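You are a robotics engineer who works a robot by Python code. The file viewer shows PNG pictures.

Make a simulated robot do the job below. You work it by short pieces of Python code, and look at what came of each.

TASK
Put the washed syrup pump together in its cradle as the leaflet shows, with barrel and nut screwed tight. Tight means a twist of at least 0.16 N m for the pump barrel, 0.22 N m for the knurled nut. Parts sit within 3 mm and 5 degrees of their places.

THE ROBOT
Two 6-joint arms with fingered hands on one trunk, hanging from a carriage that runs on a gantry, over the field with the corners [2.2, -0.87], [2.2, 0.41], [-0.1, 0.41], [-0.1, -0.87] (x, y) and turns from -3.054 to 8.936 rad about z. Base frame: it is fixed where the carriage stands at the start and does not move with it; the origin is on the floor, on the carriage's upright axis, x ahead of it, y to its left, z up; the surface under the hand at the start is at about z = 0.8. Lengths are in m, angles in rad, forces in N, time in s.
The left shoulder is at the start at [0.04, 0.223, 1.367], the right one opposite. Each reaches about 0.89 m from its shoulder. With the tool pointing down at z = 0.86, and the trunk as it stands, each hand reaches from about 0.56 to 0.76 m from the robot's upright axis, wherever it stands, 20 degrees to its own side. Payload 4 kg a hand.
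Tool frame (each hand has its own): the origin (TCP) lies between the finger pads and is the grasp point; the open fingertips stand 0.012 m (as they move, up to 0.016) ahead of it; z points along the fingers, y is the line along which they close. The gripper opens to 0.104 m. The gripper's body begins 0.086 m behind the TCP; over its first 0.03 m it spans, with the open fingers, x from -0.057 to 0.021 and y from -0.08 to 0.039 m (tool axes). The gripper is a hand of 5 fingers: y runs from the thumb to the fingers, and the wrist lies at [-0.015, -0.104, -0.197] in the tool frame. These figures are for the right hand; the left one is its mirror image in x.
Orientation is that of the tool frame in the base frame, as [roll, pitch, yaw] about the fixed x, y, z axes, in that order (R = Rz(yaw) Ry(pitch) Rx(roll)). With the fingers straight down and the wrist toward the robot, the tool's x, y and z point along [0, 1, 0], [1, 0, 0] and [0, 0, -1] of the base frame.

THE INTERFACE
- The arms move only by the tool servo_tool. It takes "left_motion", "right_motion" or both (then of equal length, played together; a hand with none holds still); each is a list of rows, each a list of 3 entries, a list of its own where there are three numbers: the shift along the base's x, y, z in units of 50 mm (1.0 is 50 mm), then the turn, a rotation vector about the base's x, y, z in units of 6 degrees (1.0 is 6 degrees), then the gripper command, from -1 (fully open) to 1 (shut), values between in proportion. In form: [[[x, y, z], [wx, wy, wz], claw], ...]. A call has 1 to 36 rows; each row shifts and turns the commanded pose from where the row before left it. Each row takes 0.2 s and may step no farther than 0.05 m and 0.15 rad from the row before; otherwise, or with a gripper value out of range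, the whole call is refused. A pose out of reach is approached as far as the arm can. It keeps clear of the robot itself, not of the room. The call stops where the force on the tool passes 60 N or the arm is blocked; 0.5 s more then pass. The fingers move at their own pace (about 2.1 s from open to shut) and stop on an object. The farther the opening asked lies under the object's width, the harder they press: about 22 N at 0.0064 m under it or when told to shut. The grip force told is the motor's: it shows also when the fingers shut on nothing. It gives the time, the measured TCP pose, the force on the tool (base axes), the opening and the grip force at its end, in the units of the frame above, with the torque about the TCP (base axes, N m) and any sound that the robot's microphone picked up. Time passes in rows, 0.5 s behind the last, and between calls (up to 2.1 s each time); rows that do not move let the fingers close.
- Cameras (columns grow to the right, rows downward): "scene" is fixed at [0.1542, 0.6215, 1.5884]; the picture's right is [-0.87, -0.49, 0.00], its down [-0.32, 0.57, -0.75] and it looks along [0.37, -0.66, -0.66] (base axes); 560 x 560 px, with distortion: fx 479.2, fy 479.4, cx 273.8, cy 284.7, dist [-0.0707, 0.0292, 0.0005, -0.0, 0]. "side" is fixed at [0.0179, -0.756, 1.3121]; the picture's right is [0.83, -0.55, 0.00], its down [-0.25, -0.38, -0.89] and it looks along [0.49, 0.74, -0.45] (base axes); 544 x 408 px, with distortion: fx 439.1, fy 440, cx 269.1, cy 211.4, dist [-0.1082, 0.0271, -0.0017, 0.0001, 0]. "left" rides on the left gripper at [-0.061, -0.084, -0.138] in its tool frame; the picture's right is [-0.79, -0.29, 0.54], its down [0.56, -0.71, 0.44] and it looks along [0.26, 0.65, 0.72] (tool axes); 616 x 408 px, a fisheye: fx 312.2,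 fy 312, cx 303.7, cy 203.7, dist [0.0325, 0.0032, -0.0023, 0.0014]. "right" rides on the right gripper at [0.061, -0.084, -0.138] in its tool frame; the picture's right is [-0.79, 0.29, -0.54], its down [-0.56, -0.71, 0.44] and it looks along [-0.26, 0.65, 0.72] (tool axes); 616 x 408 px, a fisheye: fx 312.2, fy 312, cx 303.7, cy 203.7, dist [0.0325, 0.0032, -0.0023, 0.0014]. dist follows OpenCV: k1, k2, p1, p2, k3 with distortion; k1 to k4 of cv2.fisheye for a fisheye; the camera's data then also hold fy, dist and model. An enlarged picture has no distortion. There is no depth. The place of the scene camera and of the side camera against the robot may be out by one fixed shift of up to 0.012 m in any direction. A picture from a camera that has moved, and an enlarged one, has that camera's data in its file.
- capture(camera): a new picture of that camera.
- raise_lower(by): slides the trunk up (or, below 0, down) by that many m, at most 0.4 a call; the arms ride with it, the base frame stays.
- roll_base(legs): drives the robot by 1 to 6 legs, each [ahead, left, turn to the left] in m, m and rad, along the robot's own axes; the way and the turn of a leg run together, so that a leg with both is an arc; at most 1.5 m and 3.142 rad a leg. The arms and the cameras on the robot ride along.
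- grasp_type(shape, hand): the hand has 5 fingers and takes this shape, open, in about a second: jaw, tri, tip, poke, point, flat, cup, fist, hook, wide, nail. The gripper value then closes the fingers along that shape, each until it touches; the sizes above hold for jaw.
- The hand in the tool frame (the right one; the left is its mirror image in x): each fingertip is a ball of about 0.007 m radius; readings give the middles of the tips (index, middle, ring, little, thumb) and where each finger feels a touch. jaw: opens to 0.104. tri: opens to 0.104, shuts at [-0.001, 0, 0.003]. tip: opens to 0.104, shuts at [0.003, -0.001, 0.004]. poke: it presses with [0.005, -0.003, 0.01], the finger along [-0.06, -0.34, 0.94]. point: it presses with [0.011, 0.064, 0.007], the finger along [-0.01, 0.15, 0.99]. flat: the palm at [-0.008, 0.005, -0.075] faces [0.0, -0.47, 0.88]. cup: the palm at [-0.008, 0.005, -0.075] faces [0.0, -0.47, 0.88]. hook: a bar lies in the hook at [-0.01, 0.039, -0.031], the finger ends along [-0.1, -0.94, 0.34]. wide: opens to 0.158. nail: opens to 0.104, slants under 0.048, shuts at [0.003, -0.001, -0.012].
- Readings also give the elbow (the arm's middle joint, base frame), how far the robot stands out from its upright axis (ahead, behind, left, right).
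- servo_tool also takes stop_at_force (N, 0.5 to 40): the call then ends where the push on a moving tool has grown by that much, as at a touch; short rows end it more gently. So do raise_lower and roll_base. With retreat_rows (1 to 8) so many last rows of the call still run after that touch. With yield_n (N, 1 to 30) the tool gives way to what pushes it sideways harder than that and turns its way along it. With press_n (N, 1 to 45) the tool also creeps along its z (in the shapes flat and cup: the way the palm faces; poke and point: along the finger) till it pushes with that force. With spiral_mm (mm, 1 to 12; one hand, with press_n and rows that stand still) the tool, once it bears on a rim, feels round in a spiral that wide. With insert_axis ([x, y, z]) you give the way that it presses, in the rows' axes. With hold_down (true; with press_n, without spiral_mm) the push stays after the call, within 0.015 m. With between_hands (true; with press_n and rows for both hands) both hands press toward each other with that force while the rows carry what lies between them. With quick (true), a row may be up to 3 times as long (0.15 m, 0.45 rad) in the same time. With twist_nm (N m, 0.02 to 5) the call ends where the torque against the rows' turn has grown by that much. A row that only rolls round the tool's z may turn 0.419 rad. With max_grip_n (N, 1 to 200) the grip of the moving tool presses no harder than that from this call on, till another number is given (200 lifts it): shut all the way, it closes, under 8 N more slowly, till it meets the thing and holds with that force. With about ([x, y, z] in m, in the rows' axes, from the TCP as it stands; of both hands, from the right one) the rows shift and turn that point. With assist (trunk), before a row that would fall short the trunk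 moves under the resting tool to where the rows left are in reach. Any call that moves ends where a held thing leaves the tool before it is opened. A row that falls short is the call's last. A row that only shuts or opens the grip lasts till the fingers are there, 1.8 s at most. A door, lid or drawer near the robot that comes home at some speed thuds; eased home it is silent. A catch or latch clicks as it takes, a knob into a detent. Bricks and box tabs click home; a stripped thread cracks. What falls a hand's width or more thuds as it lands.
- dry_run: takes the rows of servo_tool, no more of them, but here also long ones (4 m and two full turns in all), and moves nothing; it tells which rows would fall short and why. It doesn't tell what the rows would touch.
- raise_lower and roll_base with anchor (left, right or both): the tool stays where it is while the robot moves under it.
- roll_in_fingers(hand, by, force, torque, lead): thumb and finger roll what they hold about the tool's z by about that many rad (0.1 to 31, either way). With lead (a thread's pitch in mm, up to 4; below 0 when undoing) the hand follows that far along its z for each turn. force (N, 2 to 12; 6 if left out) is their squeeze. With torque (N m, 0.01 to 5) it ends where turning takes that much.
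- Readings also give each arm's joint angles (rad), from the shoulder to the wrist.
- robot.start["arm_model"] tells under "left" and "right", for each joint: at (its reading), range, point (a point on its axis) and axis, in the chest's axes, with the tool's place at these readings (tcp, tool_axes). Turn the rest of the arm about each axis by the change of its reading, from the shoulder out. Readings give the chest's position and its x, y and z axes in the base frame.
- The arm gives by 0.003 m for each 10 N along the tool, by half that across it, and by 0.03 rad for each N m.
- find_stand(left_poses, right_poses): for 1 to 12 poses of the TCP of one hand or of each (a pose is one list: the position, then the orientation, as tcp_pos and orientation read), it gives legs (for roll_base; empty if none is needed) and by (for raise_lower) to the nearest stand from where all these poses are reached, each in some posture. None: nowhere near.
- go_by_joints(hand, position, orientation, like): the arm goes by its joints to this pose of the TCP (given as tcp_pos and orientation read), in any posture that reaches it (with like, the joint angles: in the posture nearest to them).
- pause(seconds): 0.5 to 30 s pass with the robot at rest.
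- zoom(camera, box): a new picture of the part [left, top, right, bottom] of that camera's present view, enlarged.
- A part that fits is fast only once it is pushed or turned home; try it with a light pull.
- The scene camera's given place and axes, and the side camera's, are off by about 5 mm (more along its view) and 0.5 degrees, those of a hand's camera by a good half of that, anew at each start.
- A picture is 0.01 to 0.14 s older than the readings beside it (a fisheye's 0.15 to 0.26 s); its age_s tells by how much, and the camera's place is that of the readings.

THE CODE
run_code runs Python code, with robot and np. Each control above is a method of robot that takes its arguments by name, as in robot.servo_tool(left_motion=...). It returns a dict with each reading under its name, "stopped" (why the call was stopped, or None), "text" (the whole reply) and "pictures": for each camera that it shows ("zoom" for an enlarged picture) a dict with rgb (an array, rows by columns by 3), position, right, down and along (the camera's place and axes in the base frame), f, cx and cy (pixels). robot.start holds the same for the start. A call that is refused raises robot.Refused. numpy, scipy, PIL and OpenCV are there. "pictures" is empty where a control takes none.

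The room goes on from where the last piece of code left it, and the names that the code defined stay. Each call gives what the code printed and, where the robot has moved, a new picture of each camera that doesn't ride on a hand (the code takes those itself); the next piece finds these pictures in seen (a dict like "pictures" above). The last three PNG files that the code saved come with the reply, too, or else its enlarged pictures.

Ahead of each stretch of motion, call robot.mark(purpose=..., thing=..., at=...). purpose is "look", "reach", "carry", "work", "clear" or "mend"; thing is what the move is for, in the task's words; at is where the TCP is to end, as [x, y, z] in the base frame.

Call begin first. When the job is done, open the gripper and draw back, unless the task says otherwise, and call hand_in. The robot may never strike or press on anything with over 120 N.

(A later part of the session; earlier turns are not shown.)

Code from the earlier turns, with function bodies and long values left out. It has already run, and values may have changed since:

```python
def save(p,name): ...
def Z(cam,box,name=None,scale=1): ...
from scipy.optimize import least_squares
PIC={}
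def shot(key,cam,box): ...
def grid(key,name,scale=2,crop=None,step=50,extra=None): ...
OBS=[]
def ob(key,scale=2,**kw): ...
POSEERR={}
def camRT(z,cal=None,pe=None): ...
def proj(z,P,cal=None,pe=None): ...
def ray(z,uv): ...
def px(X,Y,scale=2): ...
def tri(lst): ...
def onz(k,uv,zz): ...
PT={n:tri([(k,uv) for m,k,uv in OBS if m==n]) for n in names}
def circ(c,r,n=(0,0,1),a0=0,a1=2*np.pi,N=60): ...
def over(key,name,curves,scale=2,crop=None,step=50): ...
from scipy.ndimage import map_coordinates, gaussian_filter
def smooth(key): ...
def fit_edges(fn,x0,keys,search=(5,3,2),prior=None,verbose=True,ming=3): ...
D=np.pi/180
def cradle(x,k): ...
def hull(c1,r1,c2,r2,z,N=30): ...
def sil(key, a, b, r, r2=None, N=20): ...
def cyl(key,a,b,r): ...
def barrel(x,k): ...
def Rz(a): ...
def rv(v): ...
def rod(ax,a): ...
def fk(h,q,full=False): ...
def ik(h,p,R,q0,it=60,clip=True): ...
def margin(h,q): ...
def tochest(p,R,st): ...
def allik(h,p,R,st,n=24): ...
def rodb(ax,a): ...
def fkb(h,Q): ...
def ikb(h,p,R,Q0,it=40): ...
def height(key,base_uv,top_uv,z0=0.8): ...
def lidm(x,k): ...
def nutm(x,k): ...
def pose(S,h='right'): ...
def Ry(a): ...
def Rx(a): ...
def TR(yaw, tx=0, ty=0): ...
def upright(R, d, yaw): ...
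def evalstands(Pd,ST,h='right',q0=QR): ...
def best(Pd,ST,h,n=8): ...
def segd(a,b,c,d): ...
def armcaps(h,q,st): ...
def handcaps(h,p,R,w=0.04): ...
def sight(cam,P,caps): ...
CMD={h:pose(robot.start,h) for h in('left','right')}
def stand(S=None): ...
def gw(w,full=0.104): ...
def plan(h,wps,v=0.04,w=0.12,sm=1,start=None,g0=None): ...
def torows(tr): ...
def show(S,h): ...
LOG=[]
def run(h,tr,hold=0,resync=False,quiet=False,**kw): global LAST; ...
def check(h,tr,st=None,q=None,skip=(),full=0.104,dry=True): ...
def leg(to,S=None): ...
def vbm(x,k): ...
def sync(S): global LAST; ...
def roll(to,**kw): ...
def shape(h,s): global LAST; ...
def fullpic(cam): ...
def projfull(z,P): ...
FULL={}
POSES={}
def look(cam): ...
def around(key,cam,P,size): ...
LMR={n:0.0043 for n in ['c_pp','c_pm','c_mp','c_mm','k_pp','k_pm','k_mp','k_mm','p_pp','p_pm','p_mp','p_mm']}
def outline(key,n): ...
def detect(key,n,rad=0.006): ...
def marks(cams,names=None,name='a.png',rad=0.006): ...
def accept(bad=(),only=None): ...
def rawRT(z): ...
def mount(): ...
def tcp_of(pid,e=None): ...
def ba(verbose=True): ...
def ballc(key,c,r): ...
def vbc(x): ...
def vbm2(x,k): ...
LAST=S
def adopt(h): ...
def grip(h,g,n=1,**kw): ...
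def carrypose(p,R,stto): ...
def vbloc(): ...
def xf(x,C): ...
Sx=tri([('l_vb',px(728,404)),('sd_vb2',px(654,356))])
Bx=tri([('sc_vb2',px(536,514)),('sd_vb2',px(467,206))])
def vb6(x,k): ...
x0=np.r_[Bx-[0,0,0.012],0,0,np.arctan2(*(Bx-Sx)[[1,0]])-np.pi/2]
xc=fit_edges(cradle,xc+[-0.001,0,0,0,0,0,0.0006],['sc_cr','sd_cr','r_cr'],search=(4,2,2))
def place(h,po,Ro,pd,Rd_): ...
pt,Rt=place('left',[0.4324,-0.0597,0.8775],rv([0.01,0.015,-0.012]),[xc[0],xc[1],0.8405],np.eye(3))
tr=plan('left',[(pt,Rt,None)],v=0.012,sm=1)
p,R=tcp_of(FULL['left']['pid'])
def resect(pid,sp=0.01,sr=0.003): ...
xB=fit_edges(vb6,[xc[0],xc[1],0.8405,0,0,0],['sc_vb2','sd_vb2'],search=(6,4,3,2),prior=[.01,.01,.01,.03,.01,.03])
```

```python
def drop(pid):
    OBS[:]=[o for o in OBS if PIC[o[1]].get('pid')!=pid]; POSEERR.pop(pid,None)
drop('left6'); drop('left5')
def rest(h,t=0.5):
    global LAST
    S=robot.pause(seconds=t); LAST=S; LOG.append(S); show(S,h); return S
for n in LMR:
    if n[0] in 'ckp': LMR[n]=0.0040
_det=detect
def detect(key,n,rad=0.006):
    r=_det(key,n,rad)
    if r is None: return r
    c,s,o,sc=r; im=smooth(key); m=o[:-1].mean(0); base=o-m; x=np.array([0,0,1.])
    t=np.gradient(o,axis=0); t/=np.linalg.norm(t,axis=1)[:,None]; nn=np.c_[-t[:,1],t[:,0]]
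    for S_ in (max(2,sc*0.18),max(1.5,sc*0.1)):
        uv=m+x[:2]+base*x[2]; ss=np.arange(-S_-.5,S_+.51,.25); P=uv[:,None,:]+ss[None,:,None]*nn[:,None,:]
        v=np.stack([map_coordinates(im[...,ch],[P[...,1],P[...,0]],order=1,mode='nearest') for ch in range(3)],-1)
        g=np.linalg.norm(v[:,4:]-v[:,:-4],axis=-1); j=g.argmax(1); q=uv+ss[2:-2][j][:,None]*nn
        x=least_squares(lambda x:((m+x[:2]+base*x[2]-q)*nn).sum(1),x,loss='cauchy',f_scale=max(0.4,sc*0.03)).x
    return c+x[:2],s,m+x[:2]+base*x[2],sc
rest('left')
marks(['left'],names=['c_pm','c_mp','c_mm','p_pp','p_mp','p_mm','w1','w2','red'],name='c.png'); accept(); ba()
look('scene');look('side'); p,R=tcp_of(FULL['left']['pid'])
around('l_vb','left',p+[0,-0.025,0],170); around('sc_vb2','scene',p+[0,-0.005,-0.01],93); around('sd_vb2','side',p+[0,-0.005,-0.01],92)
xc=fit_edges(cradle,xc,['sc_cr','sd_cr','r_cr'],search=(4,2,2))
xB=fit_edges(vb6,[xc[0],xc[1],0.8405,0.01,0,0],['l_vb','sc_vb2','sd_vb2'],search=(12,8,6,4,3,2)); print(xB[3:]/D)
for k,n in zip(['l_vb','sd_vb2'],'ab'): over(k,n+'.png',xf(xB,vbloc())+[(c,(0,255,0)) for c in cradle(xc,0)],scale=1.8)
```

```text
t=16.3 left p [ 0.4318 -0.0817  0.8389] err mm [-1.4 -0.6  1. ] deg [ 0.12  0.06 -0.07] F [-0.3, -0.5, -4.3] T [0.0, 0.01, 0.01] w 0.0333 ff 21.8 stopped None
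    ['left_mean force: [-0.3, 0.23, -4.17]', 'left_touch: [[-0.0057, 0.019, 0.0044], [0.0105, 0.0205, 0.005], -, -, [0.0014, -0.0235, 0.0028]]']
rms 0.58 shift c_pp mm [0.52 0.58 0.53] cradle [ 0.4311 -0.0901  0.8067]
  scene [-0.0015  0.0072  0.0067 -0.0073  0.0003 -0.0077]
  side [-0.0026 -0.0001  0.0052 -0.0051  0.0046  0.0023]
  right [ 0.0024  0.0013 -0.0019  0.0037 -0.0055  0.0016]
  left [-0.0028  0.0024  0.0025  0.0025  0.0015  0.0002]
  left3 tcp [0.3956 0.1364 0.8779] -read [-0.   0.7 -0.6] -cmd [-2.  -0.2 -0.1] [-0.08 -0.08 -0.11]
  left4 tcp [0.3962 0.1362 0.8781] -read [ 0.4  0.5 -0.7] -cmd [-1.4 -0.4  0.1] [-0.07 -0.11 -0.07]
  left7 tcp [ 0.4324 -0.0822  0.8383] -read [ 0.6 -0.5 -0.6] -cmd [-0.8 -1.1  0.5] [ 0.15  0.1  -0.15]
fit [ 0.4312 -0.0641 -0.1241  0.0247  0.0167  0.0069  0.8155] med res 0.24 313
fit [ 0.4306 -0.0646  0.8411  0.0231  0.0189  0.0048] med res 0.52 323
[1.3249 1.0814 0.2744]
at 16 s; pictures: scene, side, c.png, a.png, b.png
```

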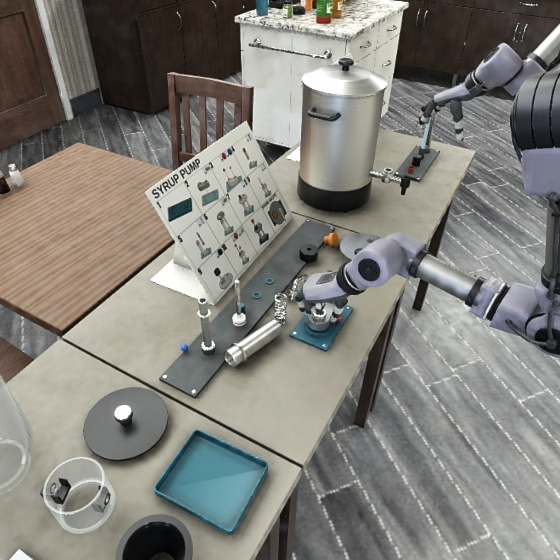

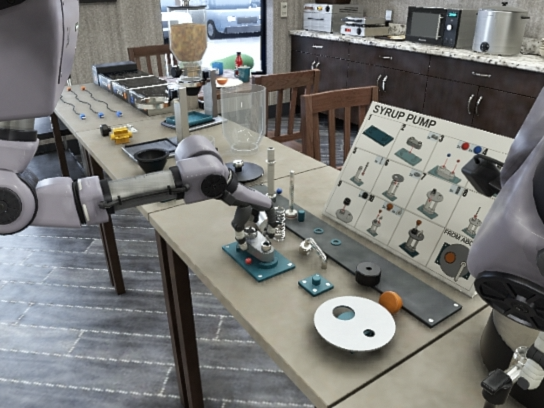

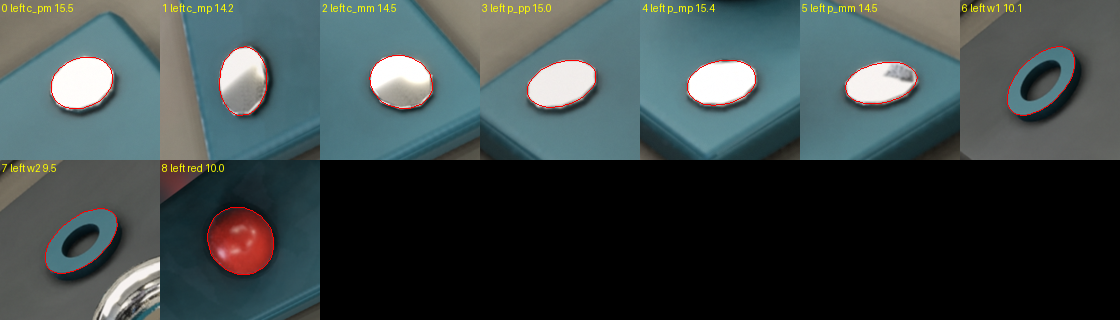

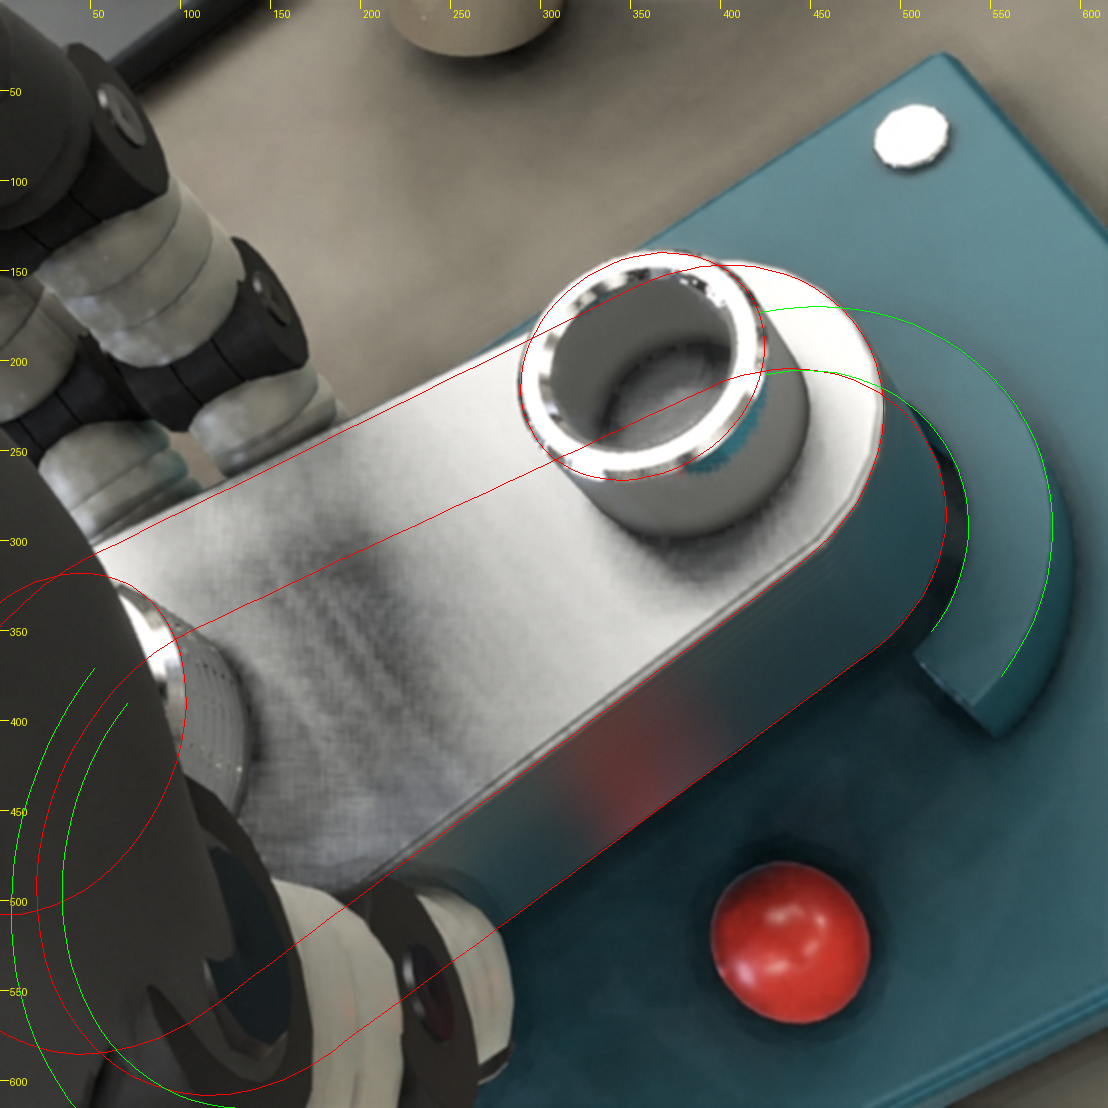

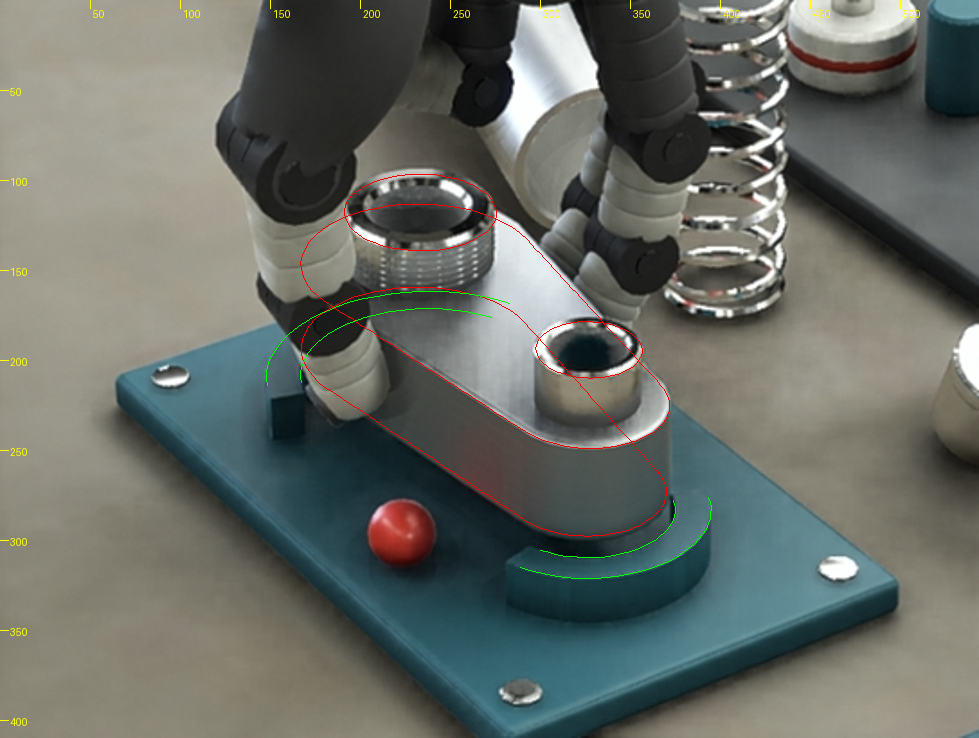

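```python
adopt('left')
Ro=rv([0.02,0.008,0.003])
p1,R1=place('left',xB[:3],Ro,[xc[0],xc[1],0.8365],np.eye(3))
tr=plan('left',[(p1,R1,None,0.004),(p1-[0,0,0.014],None,None,0.004)],sm=0)
S=run('left',tr,stop_at_force=6); print(p1)
```

```text
t=18.1 left p [ 0.4322 -0.0811  0.8236] err mm [0. 0. 0.] deg [0. 0. 0.] F [-1.1, 0.2, -2.0] T [0.02, 0.07, -0.03] w 0.0333 ff 21.7 stopped stopped in row 5 (left hand): the force on the tool changed by as much as was asked; the commanded pose now lies on the row's line, as far along as the tool got
    ["left joints allow a turn about the tool's z of: [2.269, 0.0]", "stopped in row 5 (left hand): the force on the tool changed by as much as was asked; the commanded pose now lies on the row's line, as far along as the tool got", 'left_touch: [[-0.0066, 0.0197, 0.0031], [0.0118, 0.0209, 0.004], -, -, [-0.0004, -0.0235, 0.0029]]']
[ 0.4329 -0.0818  0.8341]
at 18 s; pictures: scene, side
```

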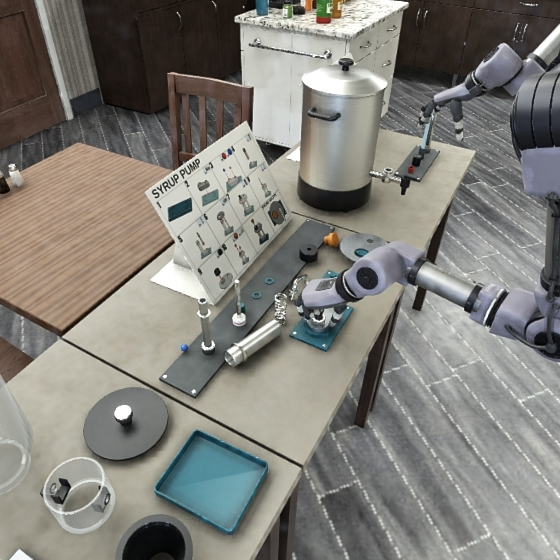

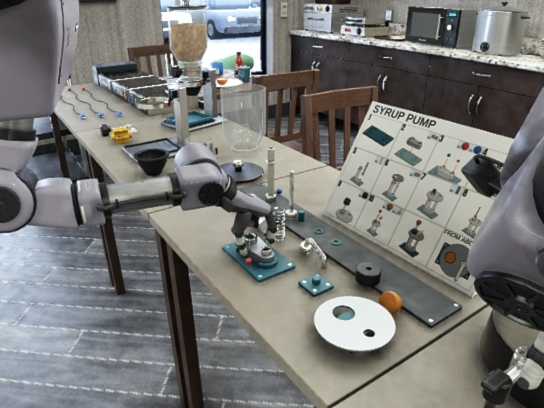

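```python
p,R=CMD['left']; print(PT['red'])
robot.mark(purpose='clear',thing='valve body',at=[0.405,-0.10,0.885])
S=grip('left',gw(0.056))
tr=plan('left',[(p+[0,0,0.04],None,None,0.02),([0.40,-0.105,0.885],TR(-90),None,0.03)],sm=2); q=check('left',tr)
S=run('left',tr)
S=shape('left','tip')
rest('left')
marks(['left'],names=['c_pp','c_pm','c_mp','c_mm','p_pp','p_mp','p_mm','p_pm','w1','w2','red'],name='c.png'); save(FULL['left'],'b.png')
```

```text
[ 0.4    -0.1068  0.812 ]
t=20.5 left p [ 0.432  -0.0822  0.8251] err mm [-0.2 -1.1  1.5] deg [-0.06 -0.06  0.06] F [0.4, -0.4, -0.3] T [0.02, 0.02, 0.0] w 0.0564 ff 0.2 stopped None
    ["left joints allow a turn about the tool's z of: [2.269, 0.0]", 'left_mean force: [-0.27, -0.13, -0.09]']
rows 18 margin 0.24 sv 0.078 ikerr 0.0000 dq 0.10 q [-0.24  0.3   0.    2.17  0.88 -1.59 -1.03] {'spring': (0.029, 'md1', 0), 'barrel': (0.043, 'md1', 0), 'spout': (0.055, 'ix0', 0), 'table': (0.041, 'lit', 0)}
  dry: every row is in reach
left fingertips at the last pose, as now bent (base frame): [[0.392, -0.14, 0.88], [0.411, -0.14, 0.88], [0.427, -0.098, 0.94], [0.443, -0.095, 0.947], [0.401, -0.069, 0.882]]
t=24.6 left p [ 0.4009 -0.1058  0.8846] err mm [ 0.9 -0.8 -0.4] deg [-0.09 -0.11  0.11] F [0.5, -0.1, -0.4] T [0.02, -0.04, 0.01] w 0.0564 ff 0.1 stopped None
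    ["left joints allow a turn about the tool's z of: [0.524, -1.047]"]
tip [[-0.0111, 0.0572, 0.0031], [0.0095, -0.0036, -0.0425], [0.0257, -0.0072, -0.0548], [0.0421, -0.0109, -0.0614], [-0.0002, -0.0583, 0.002]] 0.0986
t=26.0 left p [ 0.4007 -0.1057  0.8844] err mm [ 0.7 -0.7 -0.6] deg [-0.09 -0.06  0.17] F [0.1, -0.1, -0.2] T [0.02, 0.01, -0.01] w 0.1016 ff 0.0 stopped None
    ['left_mean force: [-0.23, -0.01, 0.12]']
at 26 s; pictures: scene, side, c.png, b.png
```

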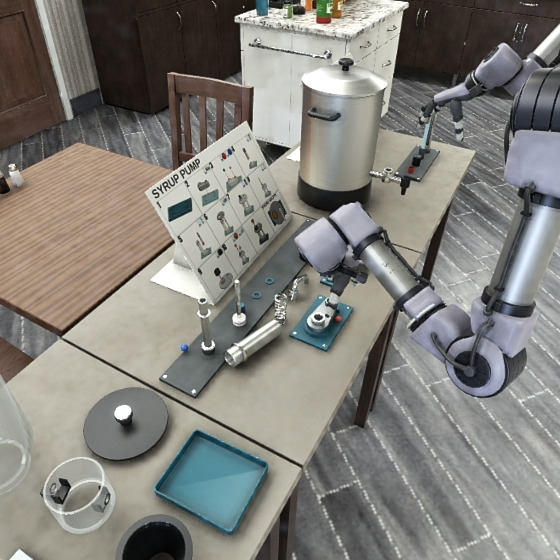

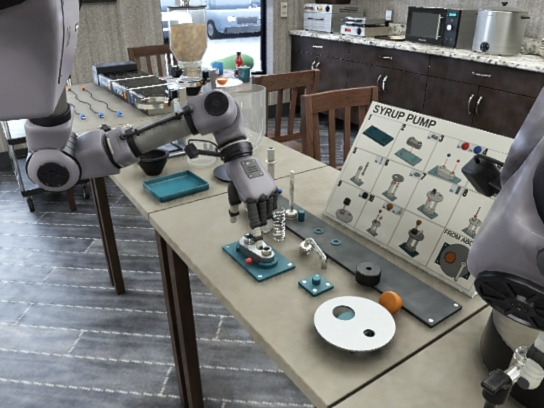

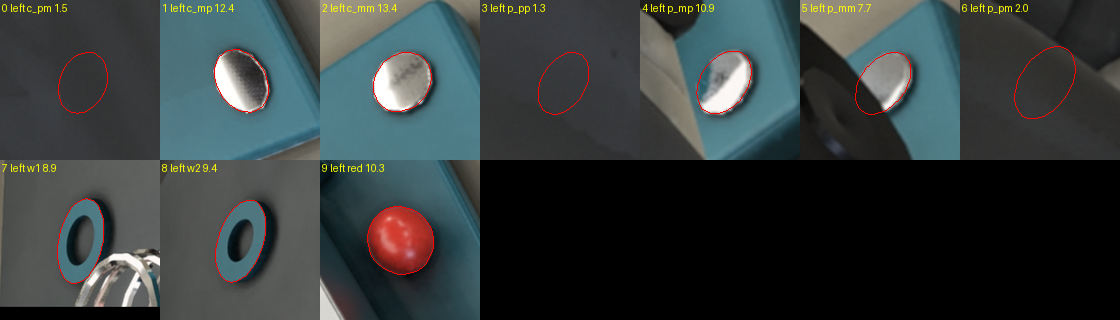

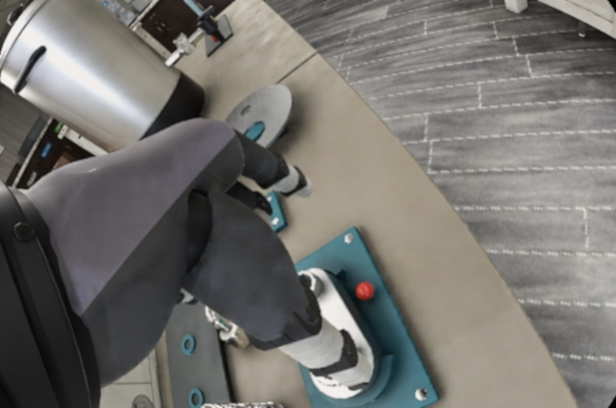

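```python
accept(bad=(0,3,4,5,6)); ba(); adopt('left')
look('scene');look('side'); p,R=CMD['left']
around('l_vb','left',[0.415,-0.10,0.82],170); around('sc_vb2','scene',[0.42,-0.10,0.85],110); around('sd_vb2','side',[0.42,-0.10,0.865],125)
def vb7(x,k):
    T,Bo,cb,cs=xf(x,vbloc())
    if k=='l_vb': return [T[44:70]]
    if k=='sd_vb2': return [T[2:90],cs[30:],cb[30:]]
    return [T[2:58],T[88:],cb]
xB=fit_edges(vb7,[xc[0],xc[1],0.8255,0,0,0],['l_vb','sc_vb2','sd_vb2'],search=(6,4,3,2),prior=[.01,.01,.01,.005,.005,.03]); print(xB[3:]/D)
tips=p+np.array(LAST['left_fingertips'])@R.T
for k,n in zip(['l_vb','sc_vb2','sd_vb2'],'abc'): over(k,n+'.png',xf(xB,vbloc())+[(ballc(k,t,0.007),(0,255,255)) for t in tips],scale=2)
```

```text
rms 0.58 shift c_pp mm [-0.08  0.02 -0.1 ] cradle [ 0.431  -0.0901  0.8066]
  scene [-0.0015  0.0073  0.0067 -0.0073  0.0003 -0.0076]
  side [-0.0028  0.      0.0052 -0.005   0.0048  0.0024]
  right [ 0.0023  0.0014 -0.0019  0.0036 -0.0055  0.0016]
  left [-0.0027  0.0023  0.0023  0.0023  0.0011  0.0005]
  left4 tcp [0.3961 0.1362 0.878 ] -read [ 0.3  0.5 -0.8] -cmd [-1.4 -0.4 -0. ] [-0.06 -0.11 -0.07]
  left7 tcp [ 0.4324 -0.0821  0.8381] -read [ 0.6 -0.4 -0.8] -cmd [-0.8 -1.1  0.2] [ 0.15  0.1  -0.16]
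  left8 tcp [ 0.4005 -0.1058  0.8845] -read [-0.2 -0.1  0.1] -cmd [ 0.5 -0.8 -0.5] [-0.09 -0.02  0.22]
fit [ 0.4315 -0.0637  0.8267 -0.0012 -0.0083  0.0107] med res 0.24 300
[-0.066  -0.4764  0.6136]
at 26 s; pictures: a.png, b.png, c.png
```

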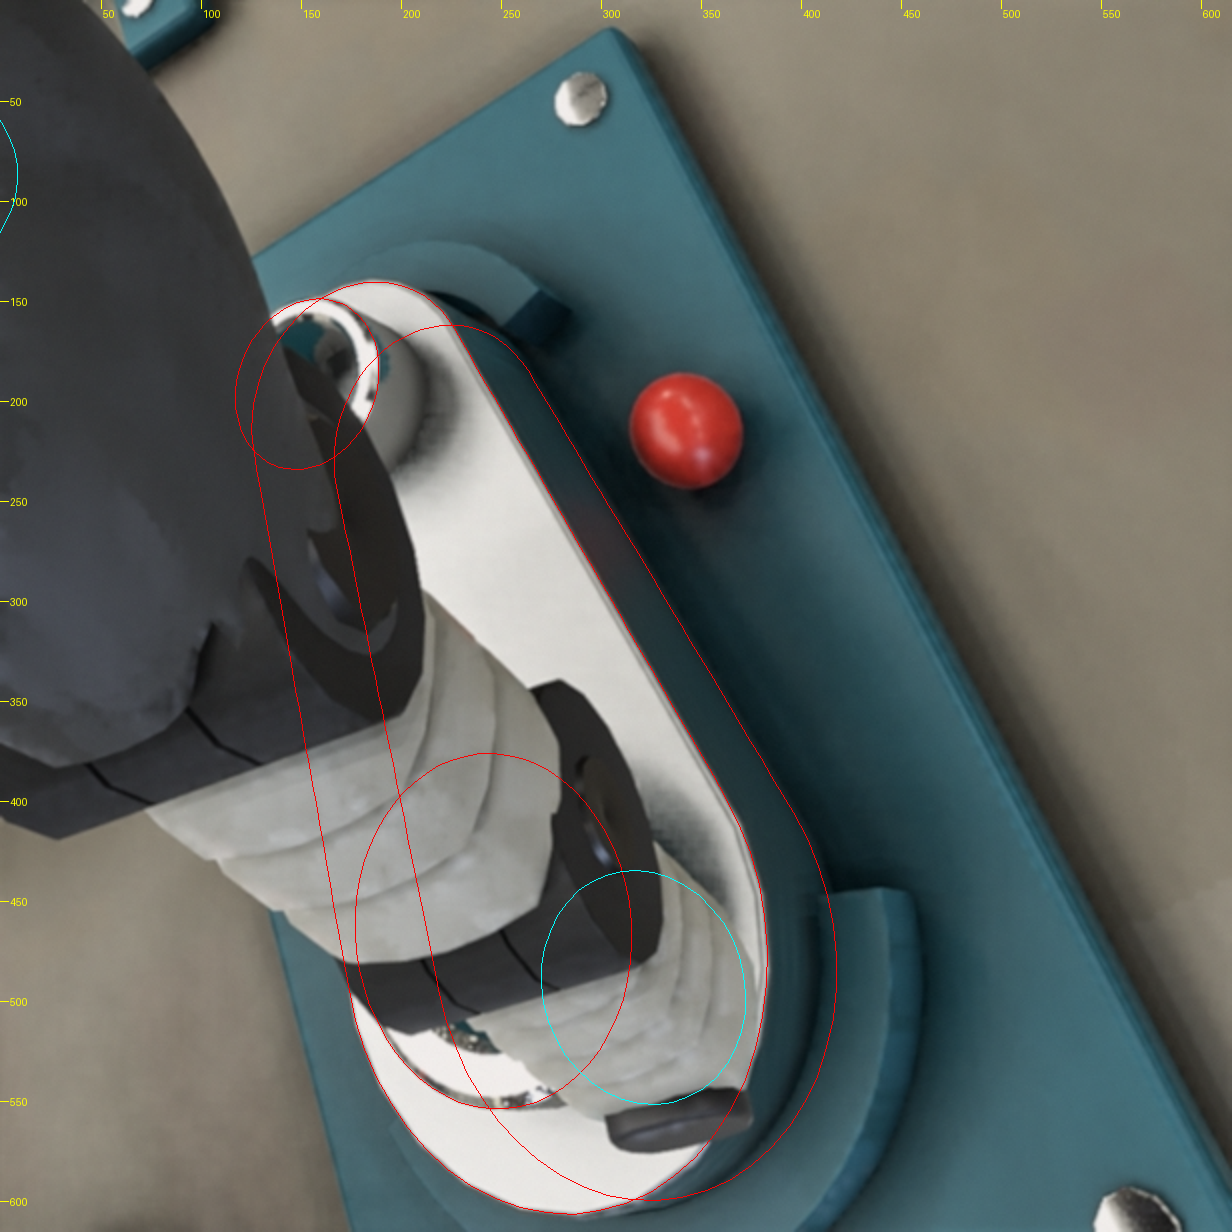

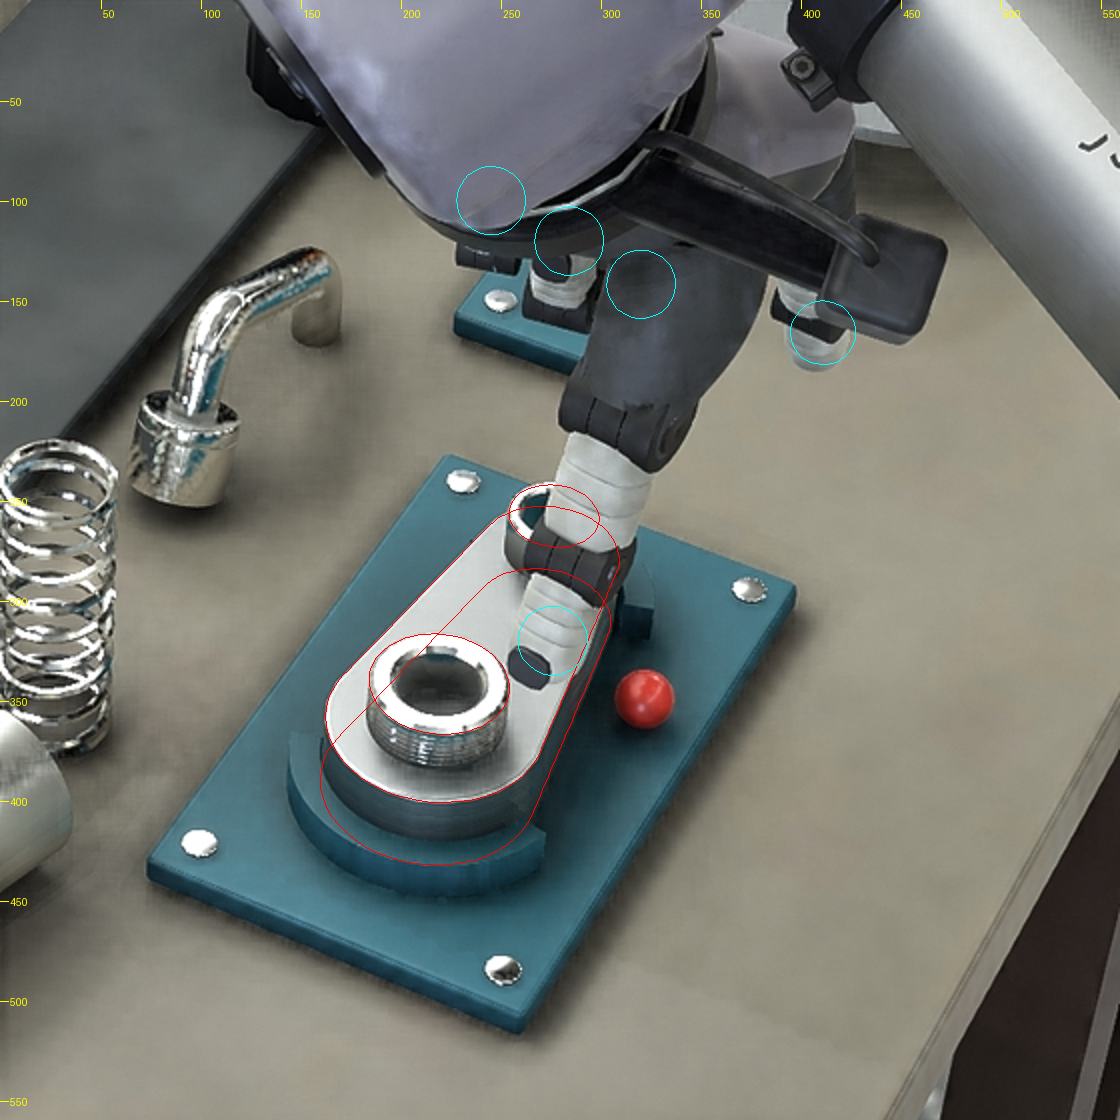

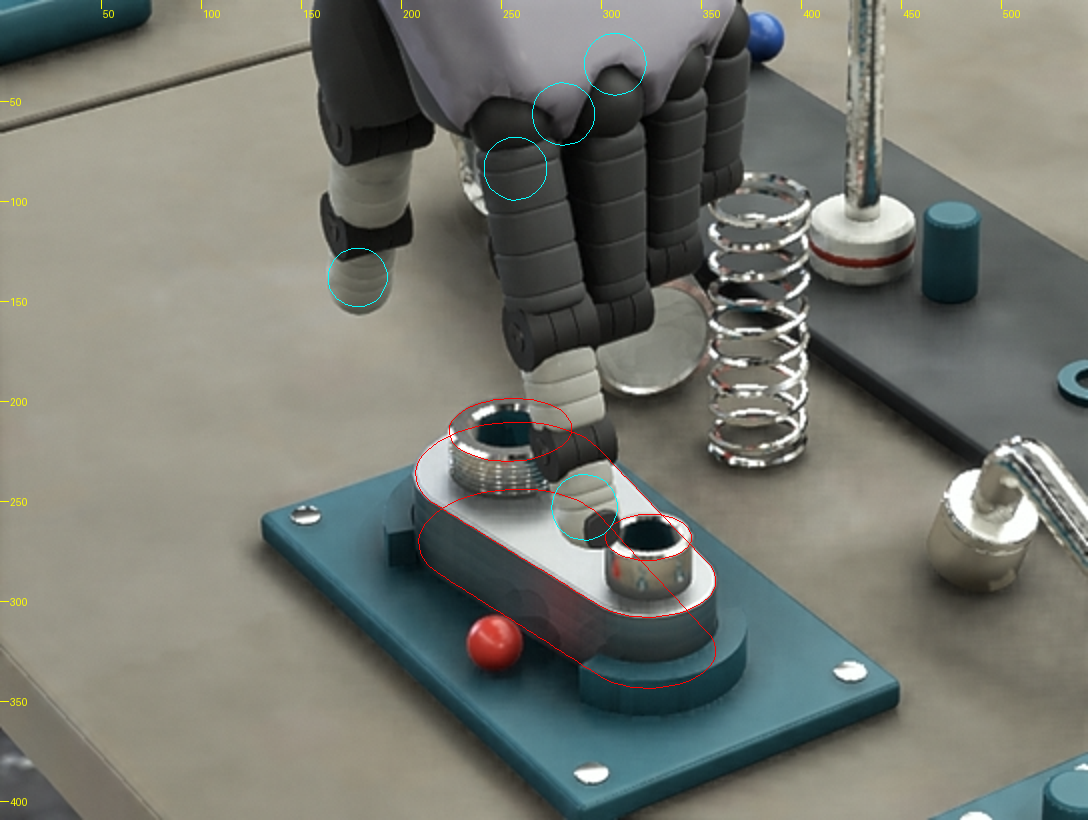

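```python
VB=xB.copy()
def tipmid(h,S=None):
    t=np.array((S or LAST)[h+'_fingertips']); return (t[0]+t[4])/2,t[0]-t[4]
Rr=TR(-77,0,10); mid=np.array([-0.003,0,0.0036])
pr=PT['red']+[0,0,0.002]-Rr@mid
robot.mark(purpose='reach',thing='red ball',at=pr.tolist())
tr=plan('left',[(pr+[-0.003,0,0.05],Rr,gw(0.021),0.006),(pr+[-0.002,0,0.027],None,None,0.006)],sm=1); q=check('left',tr)
S=run('left',tr); rest('left'); print(LAST['left_fingertips'],tipmid('left'))
marks(['left'],names=['c_pp','c_pm','c_mp','c_mm','p_pp','p_mp','p_mm','p_pm','w1','w2','red'],name='c.png')
```

```text
rows 8 margin 0.29 sv 0.078 ikerr 0.0000 dq 0.09 q [-0.39  0.15  0.    2.15  0.6  -1.28 -1.08] {}
  dry: every row is in reach
left fingertips at the last pose, as now bent (base frame): [[0.403, -0.164, 0.84], [0.401, -0.103, 0.893], [0.414, -0.096, 0.904], [0.428, -0.089, 0.913], [0.387, -0.047, 0.843]]
t=28.1 left p [ 0.4003 -0.1057  0.8453] err mm [0.2 0.6 0.3] deg [ 0.19  0.07 -0.19] F [-0.5, 0.2, 0.2] T [-0.01, -0.04, 0.02] w 0.0222 ff 0.1 stopped None
    ["left joints allow a turn about the tool's z of: [0.873, -0.698]"]
t=28.6 left p [ 0.4003 -0.1056  0.8455] err mm [0.2 0.7 0.5] deg [ 0.19  0.07 -0.19] F [-0.1, -0.9, 0.1] T [-0.01, -0.01, -0.02] w 0.0207 ff 0.1 stopped None
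    ['left_mean force: [-0.14, -0.22, -0.24]']
[[-0.0069, 0.017, 0.0037], [0.0111, -0.004, -0.0469], [0.0263, -0.0061, -0.0548], [0.0421, -0.0109, -0.0614], [0.0001, -0.0184, 0.0034]] (array([-0.0034, -0.0007,  0.0036]), array([-0.007 ,  0.0354,  0.0003]))
at 29 s; pictures: scene, side, c.png
```

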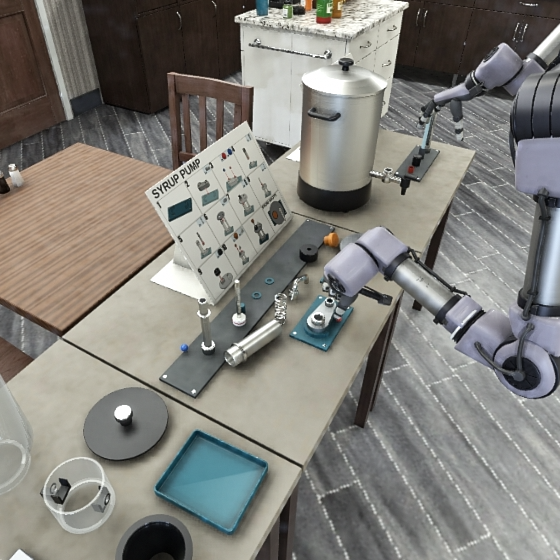

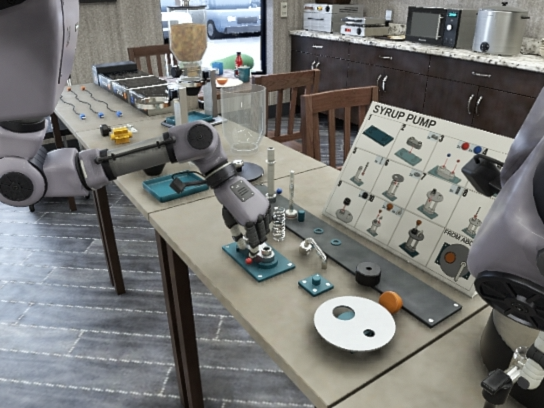

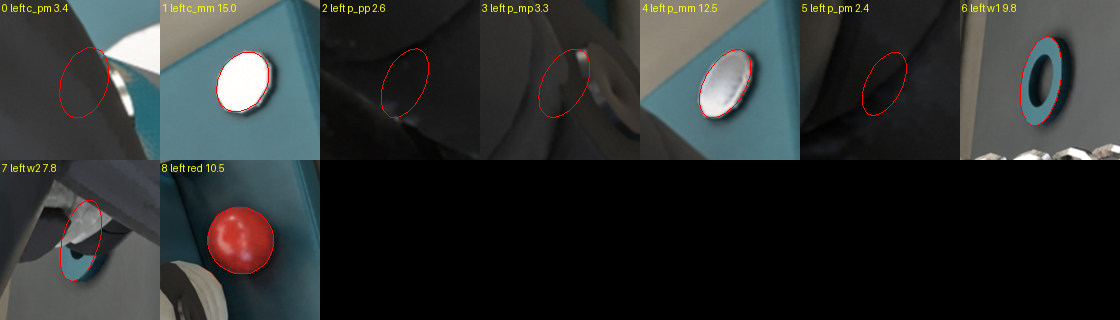

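```python
accept(only=(1,4,6,8)); ba(); adopt('left')
def view3(h,c,curves,sz=(130,93,92),scale=2,tipsr=0.007):
    look('scene');look('side'); p,R=CMD[h]; tips=p+np.array(LAST[h+'_fingertips'])@R.T
    for k,cam,s,n in zip(['h','sc','sd'],[h,'scene','side'],sz,'abc'):
        if around(k,cam,c,s) is None: continue
        cv=curves(k) if callable(curves) else curves
        over(k,n+'.png',list(cv)+([(ballc(k,t,tipsr),(0,255,255)) for t in tips[[0,4]]] if tipsr else []),scale=scale)
    return tips
tips=view3('left',PT['red']+[0,0,0.02],lambda k:[ballc(k,PT['red'],0.006)]); print(tips,PT['red'])
```

```text
rms 0.59 shift c_pp mm [ 0.3  -0.07  1.12] cradle [ 0.4313 -0.0901  0.8077]
  scene [-0.0016  0.0064  0.0065 -0.0073  0.0001 -0.0076]
  side [-0.0025 -0.0009  0.0052 -0.0049  0.0047  0.0022]
  right [ 0.0028  0.0007 -0.0024  0.0039 -0.0054  0.0016]
  left [-0.0033  0.0016  0.0017  0.0021  0.001   0.0002]
  left7 tcp [ 0.4325 -0.0821  0.8381] -read [ 0.7 -0.4 -0.8] -cmd [-0.7 -1.   0.2] [ 0.15  0.09 -0.17]
  left8 tcp [ 0.4009 -0.1056  0.8845] -read [0.2 0.1 0.1] -cmd [ 0.9 -0.6 -0.5] [-0.09 -0.04  0.21]
  left9 tcp [ 0.4001 -0.1062  0.8446] -read [-0.2 -0.6 -0.9] -cmd [-0.   0.1 -0.4] [ 0.19  0.09 -0.13]
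[[ 0.3979 -0.1241  0.8397]
 [ 0.402  -0.1018  0.8927]
 [ 0.4148 -0.0968  0.9031]
 [ 0.4278 -0.0889  0.9124]
 [ 0.3966 -0.0881  0.8413]] [ 0.4002 -0.1068  0.813 ]
at 29 s; pictures: a.png, b.png, c.png
```

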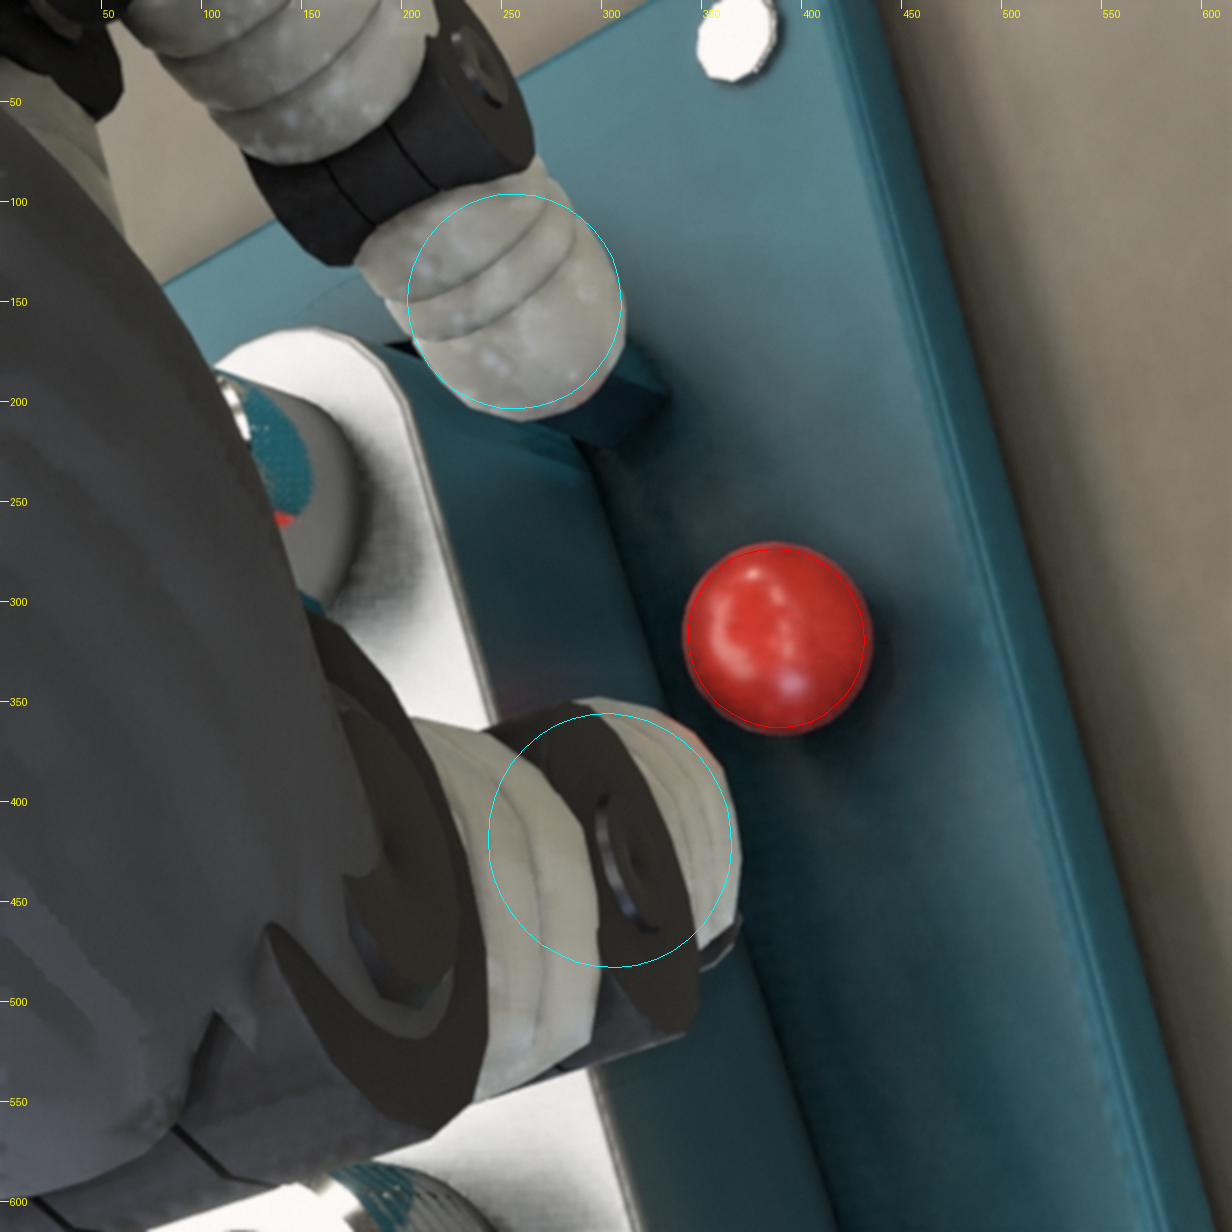

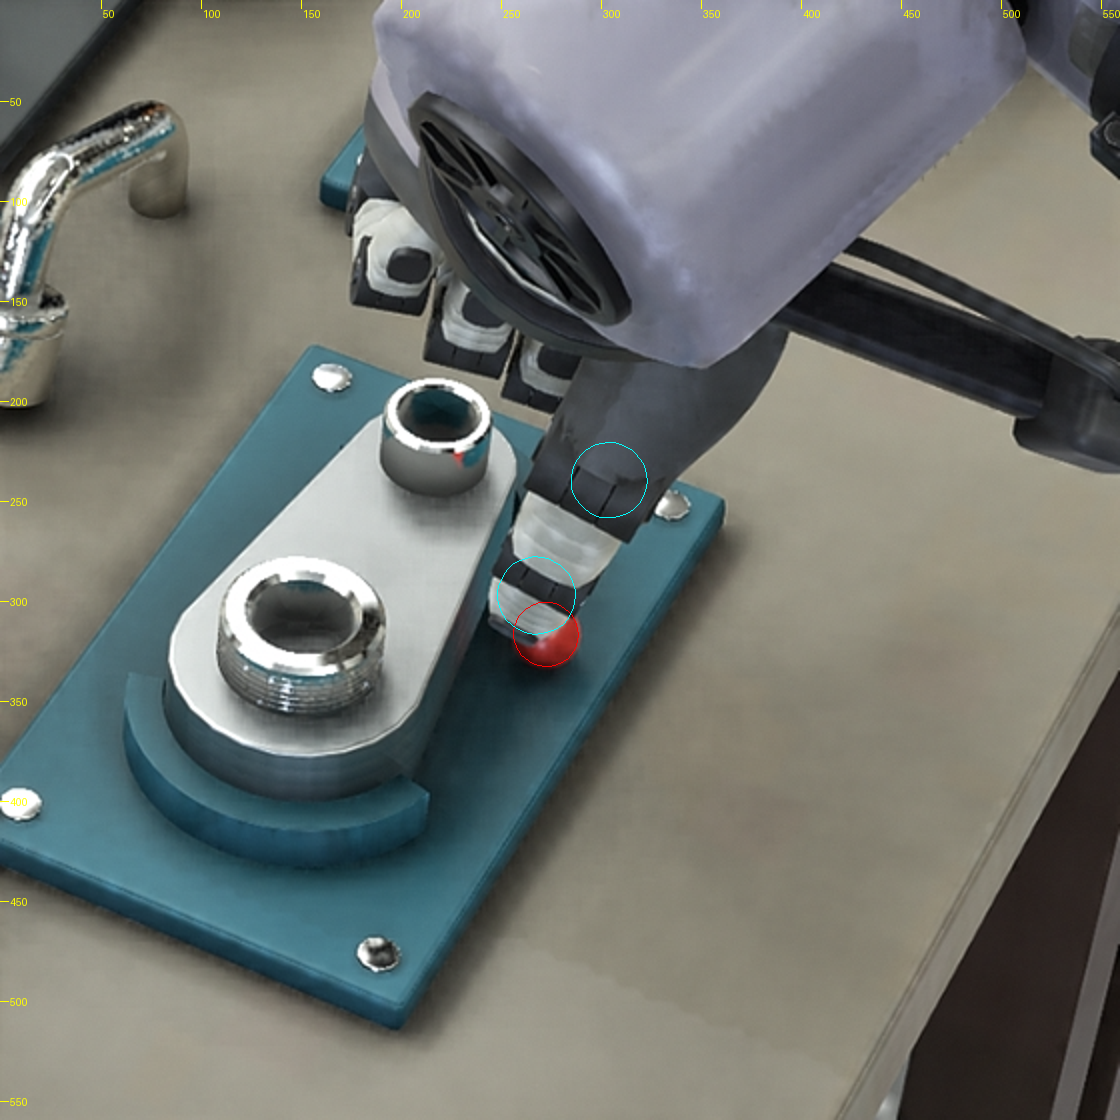

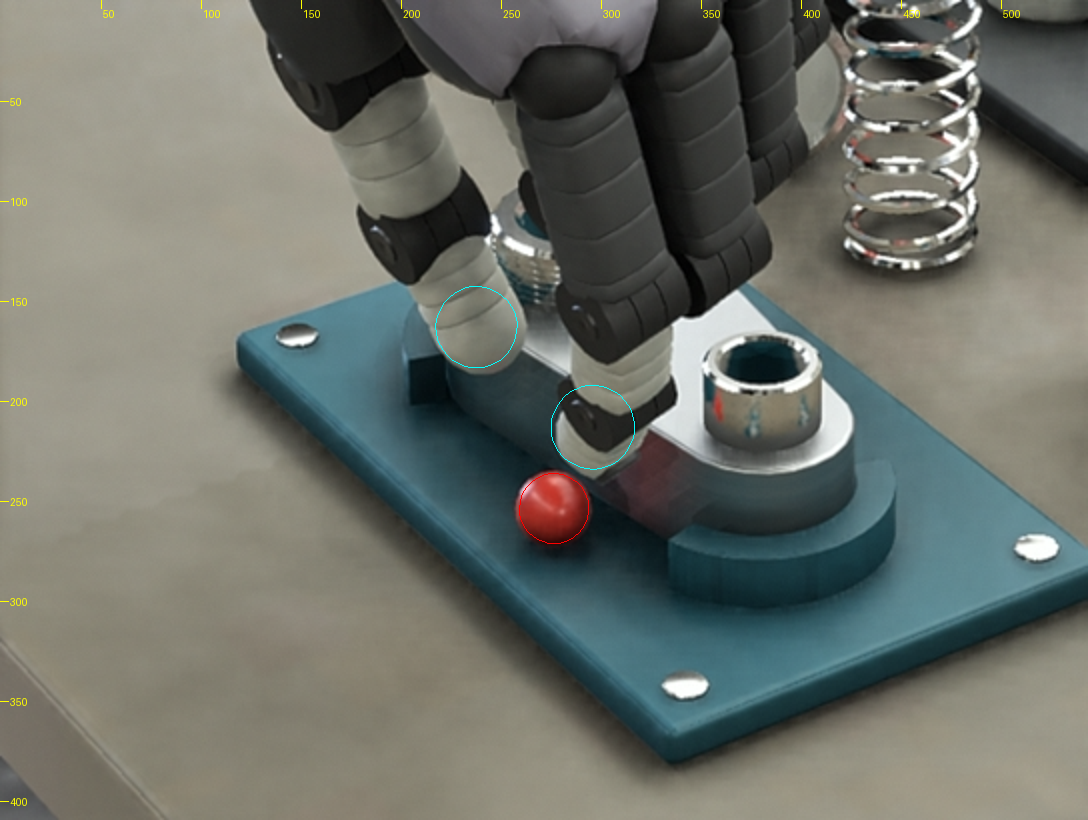

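```python
p,R=CMD['left']; m=(tips[0]+tips[4])/2+[0.0003,0,0]; d=PT['red']+[0,0,0.0012]-m; print(d)
tr=plan('left',[(p+[d[0],d[1],-0.01],None,None,0.006),(p+d,None,None,0.005)],sm=0)
S=run('left',tr,stop_at_force=2.5)
tips=view3('left',PT['red']+[0,0,0.005],lambda k:[ballc(k,PT['red'],0.0064)],scale=1.5)
```

```text
[ 0.0026 -0.0007 -0.0263]
t=30.4 left p [ 0.4023 -0.1054  0.8212] err mm [0. 0. 0.] deg [0. 0. 0.] F [-0.3, 0.2, 1.2] T [-0.01, 0.03, -0.01] w 0.0204 ff 0.1 stopped stopped in row 5 (left hand): the force on the tool changed by as much as was asked; the commanded pose now lies on the row's line, as far along as the tool got
    ["left joints allow a turn about the tool's z of: [1.047, -0.873]", "stopped in row 5 (left hand): the force on the tool changed by as much as was asked; the commanded pose now lies on the row's line, as far along as the tool got", 'left_touch: [[-0.0118, 0.0184, 0.0121], -, -, -, -]']
at 30 s; pictures: scene, side, a.png, b.png, c.png
```

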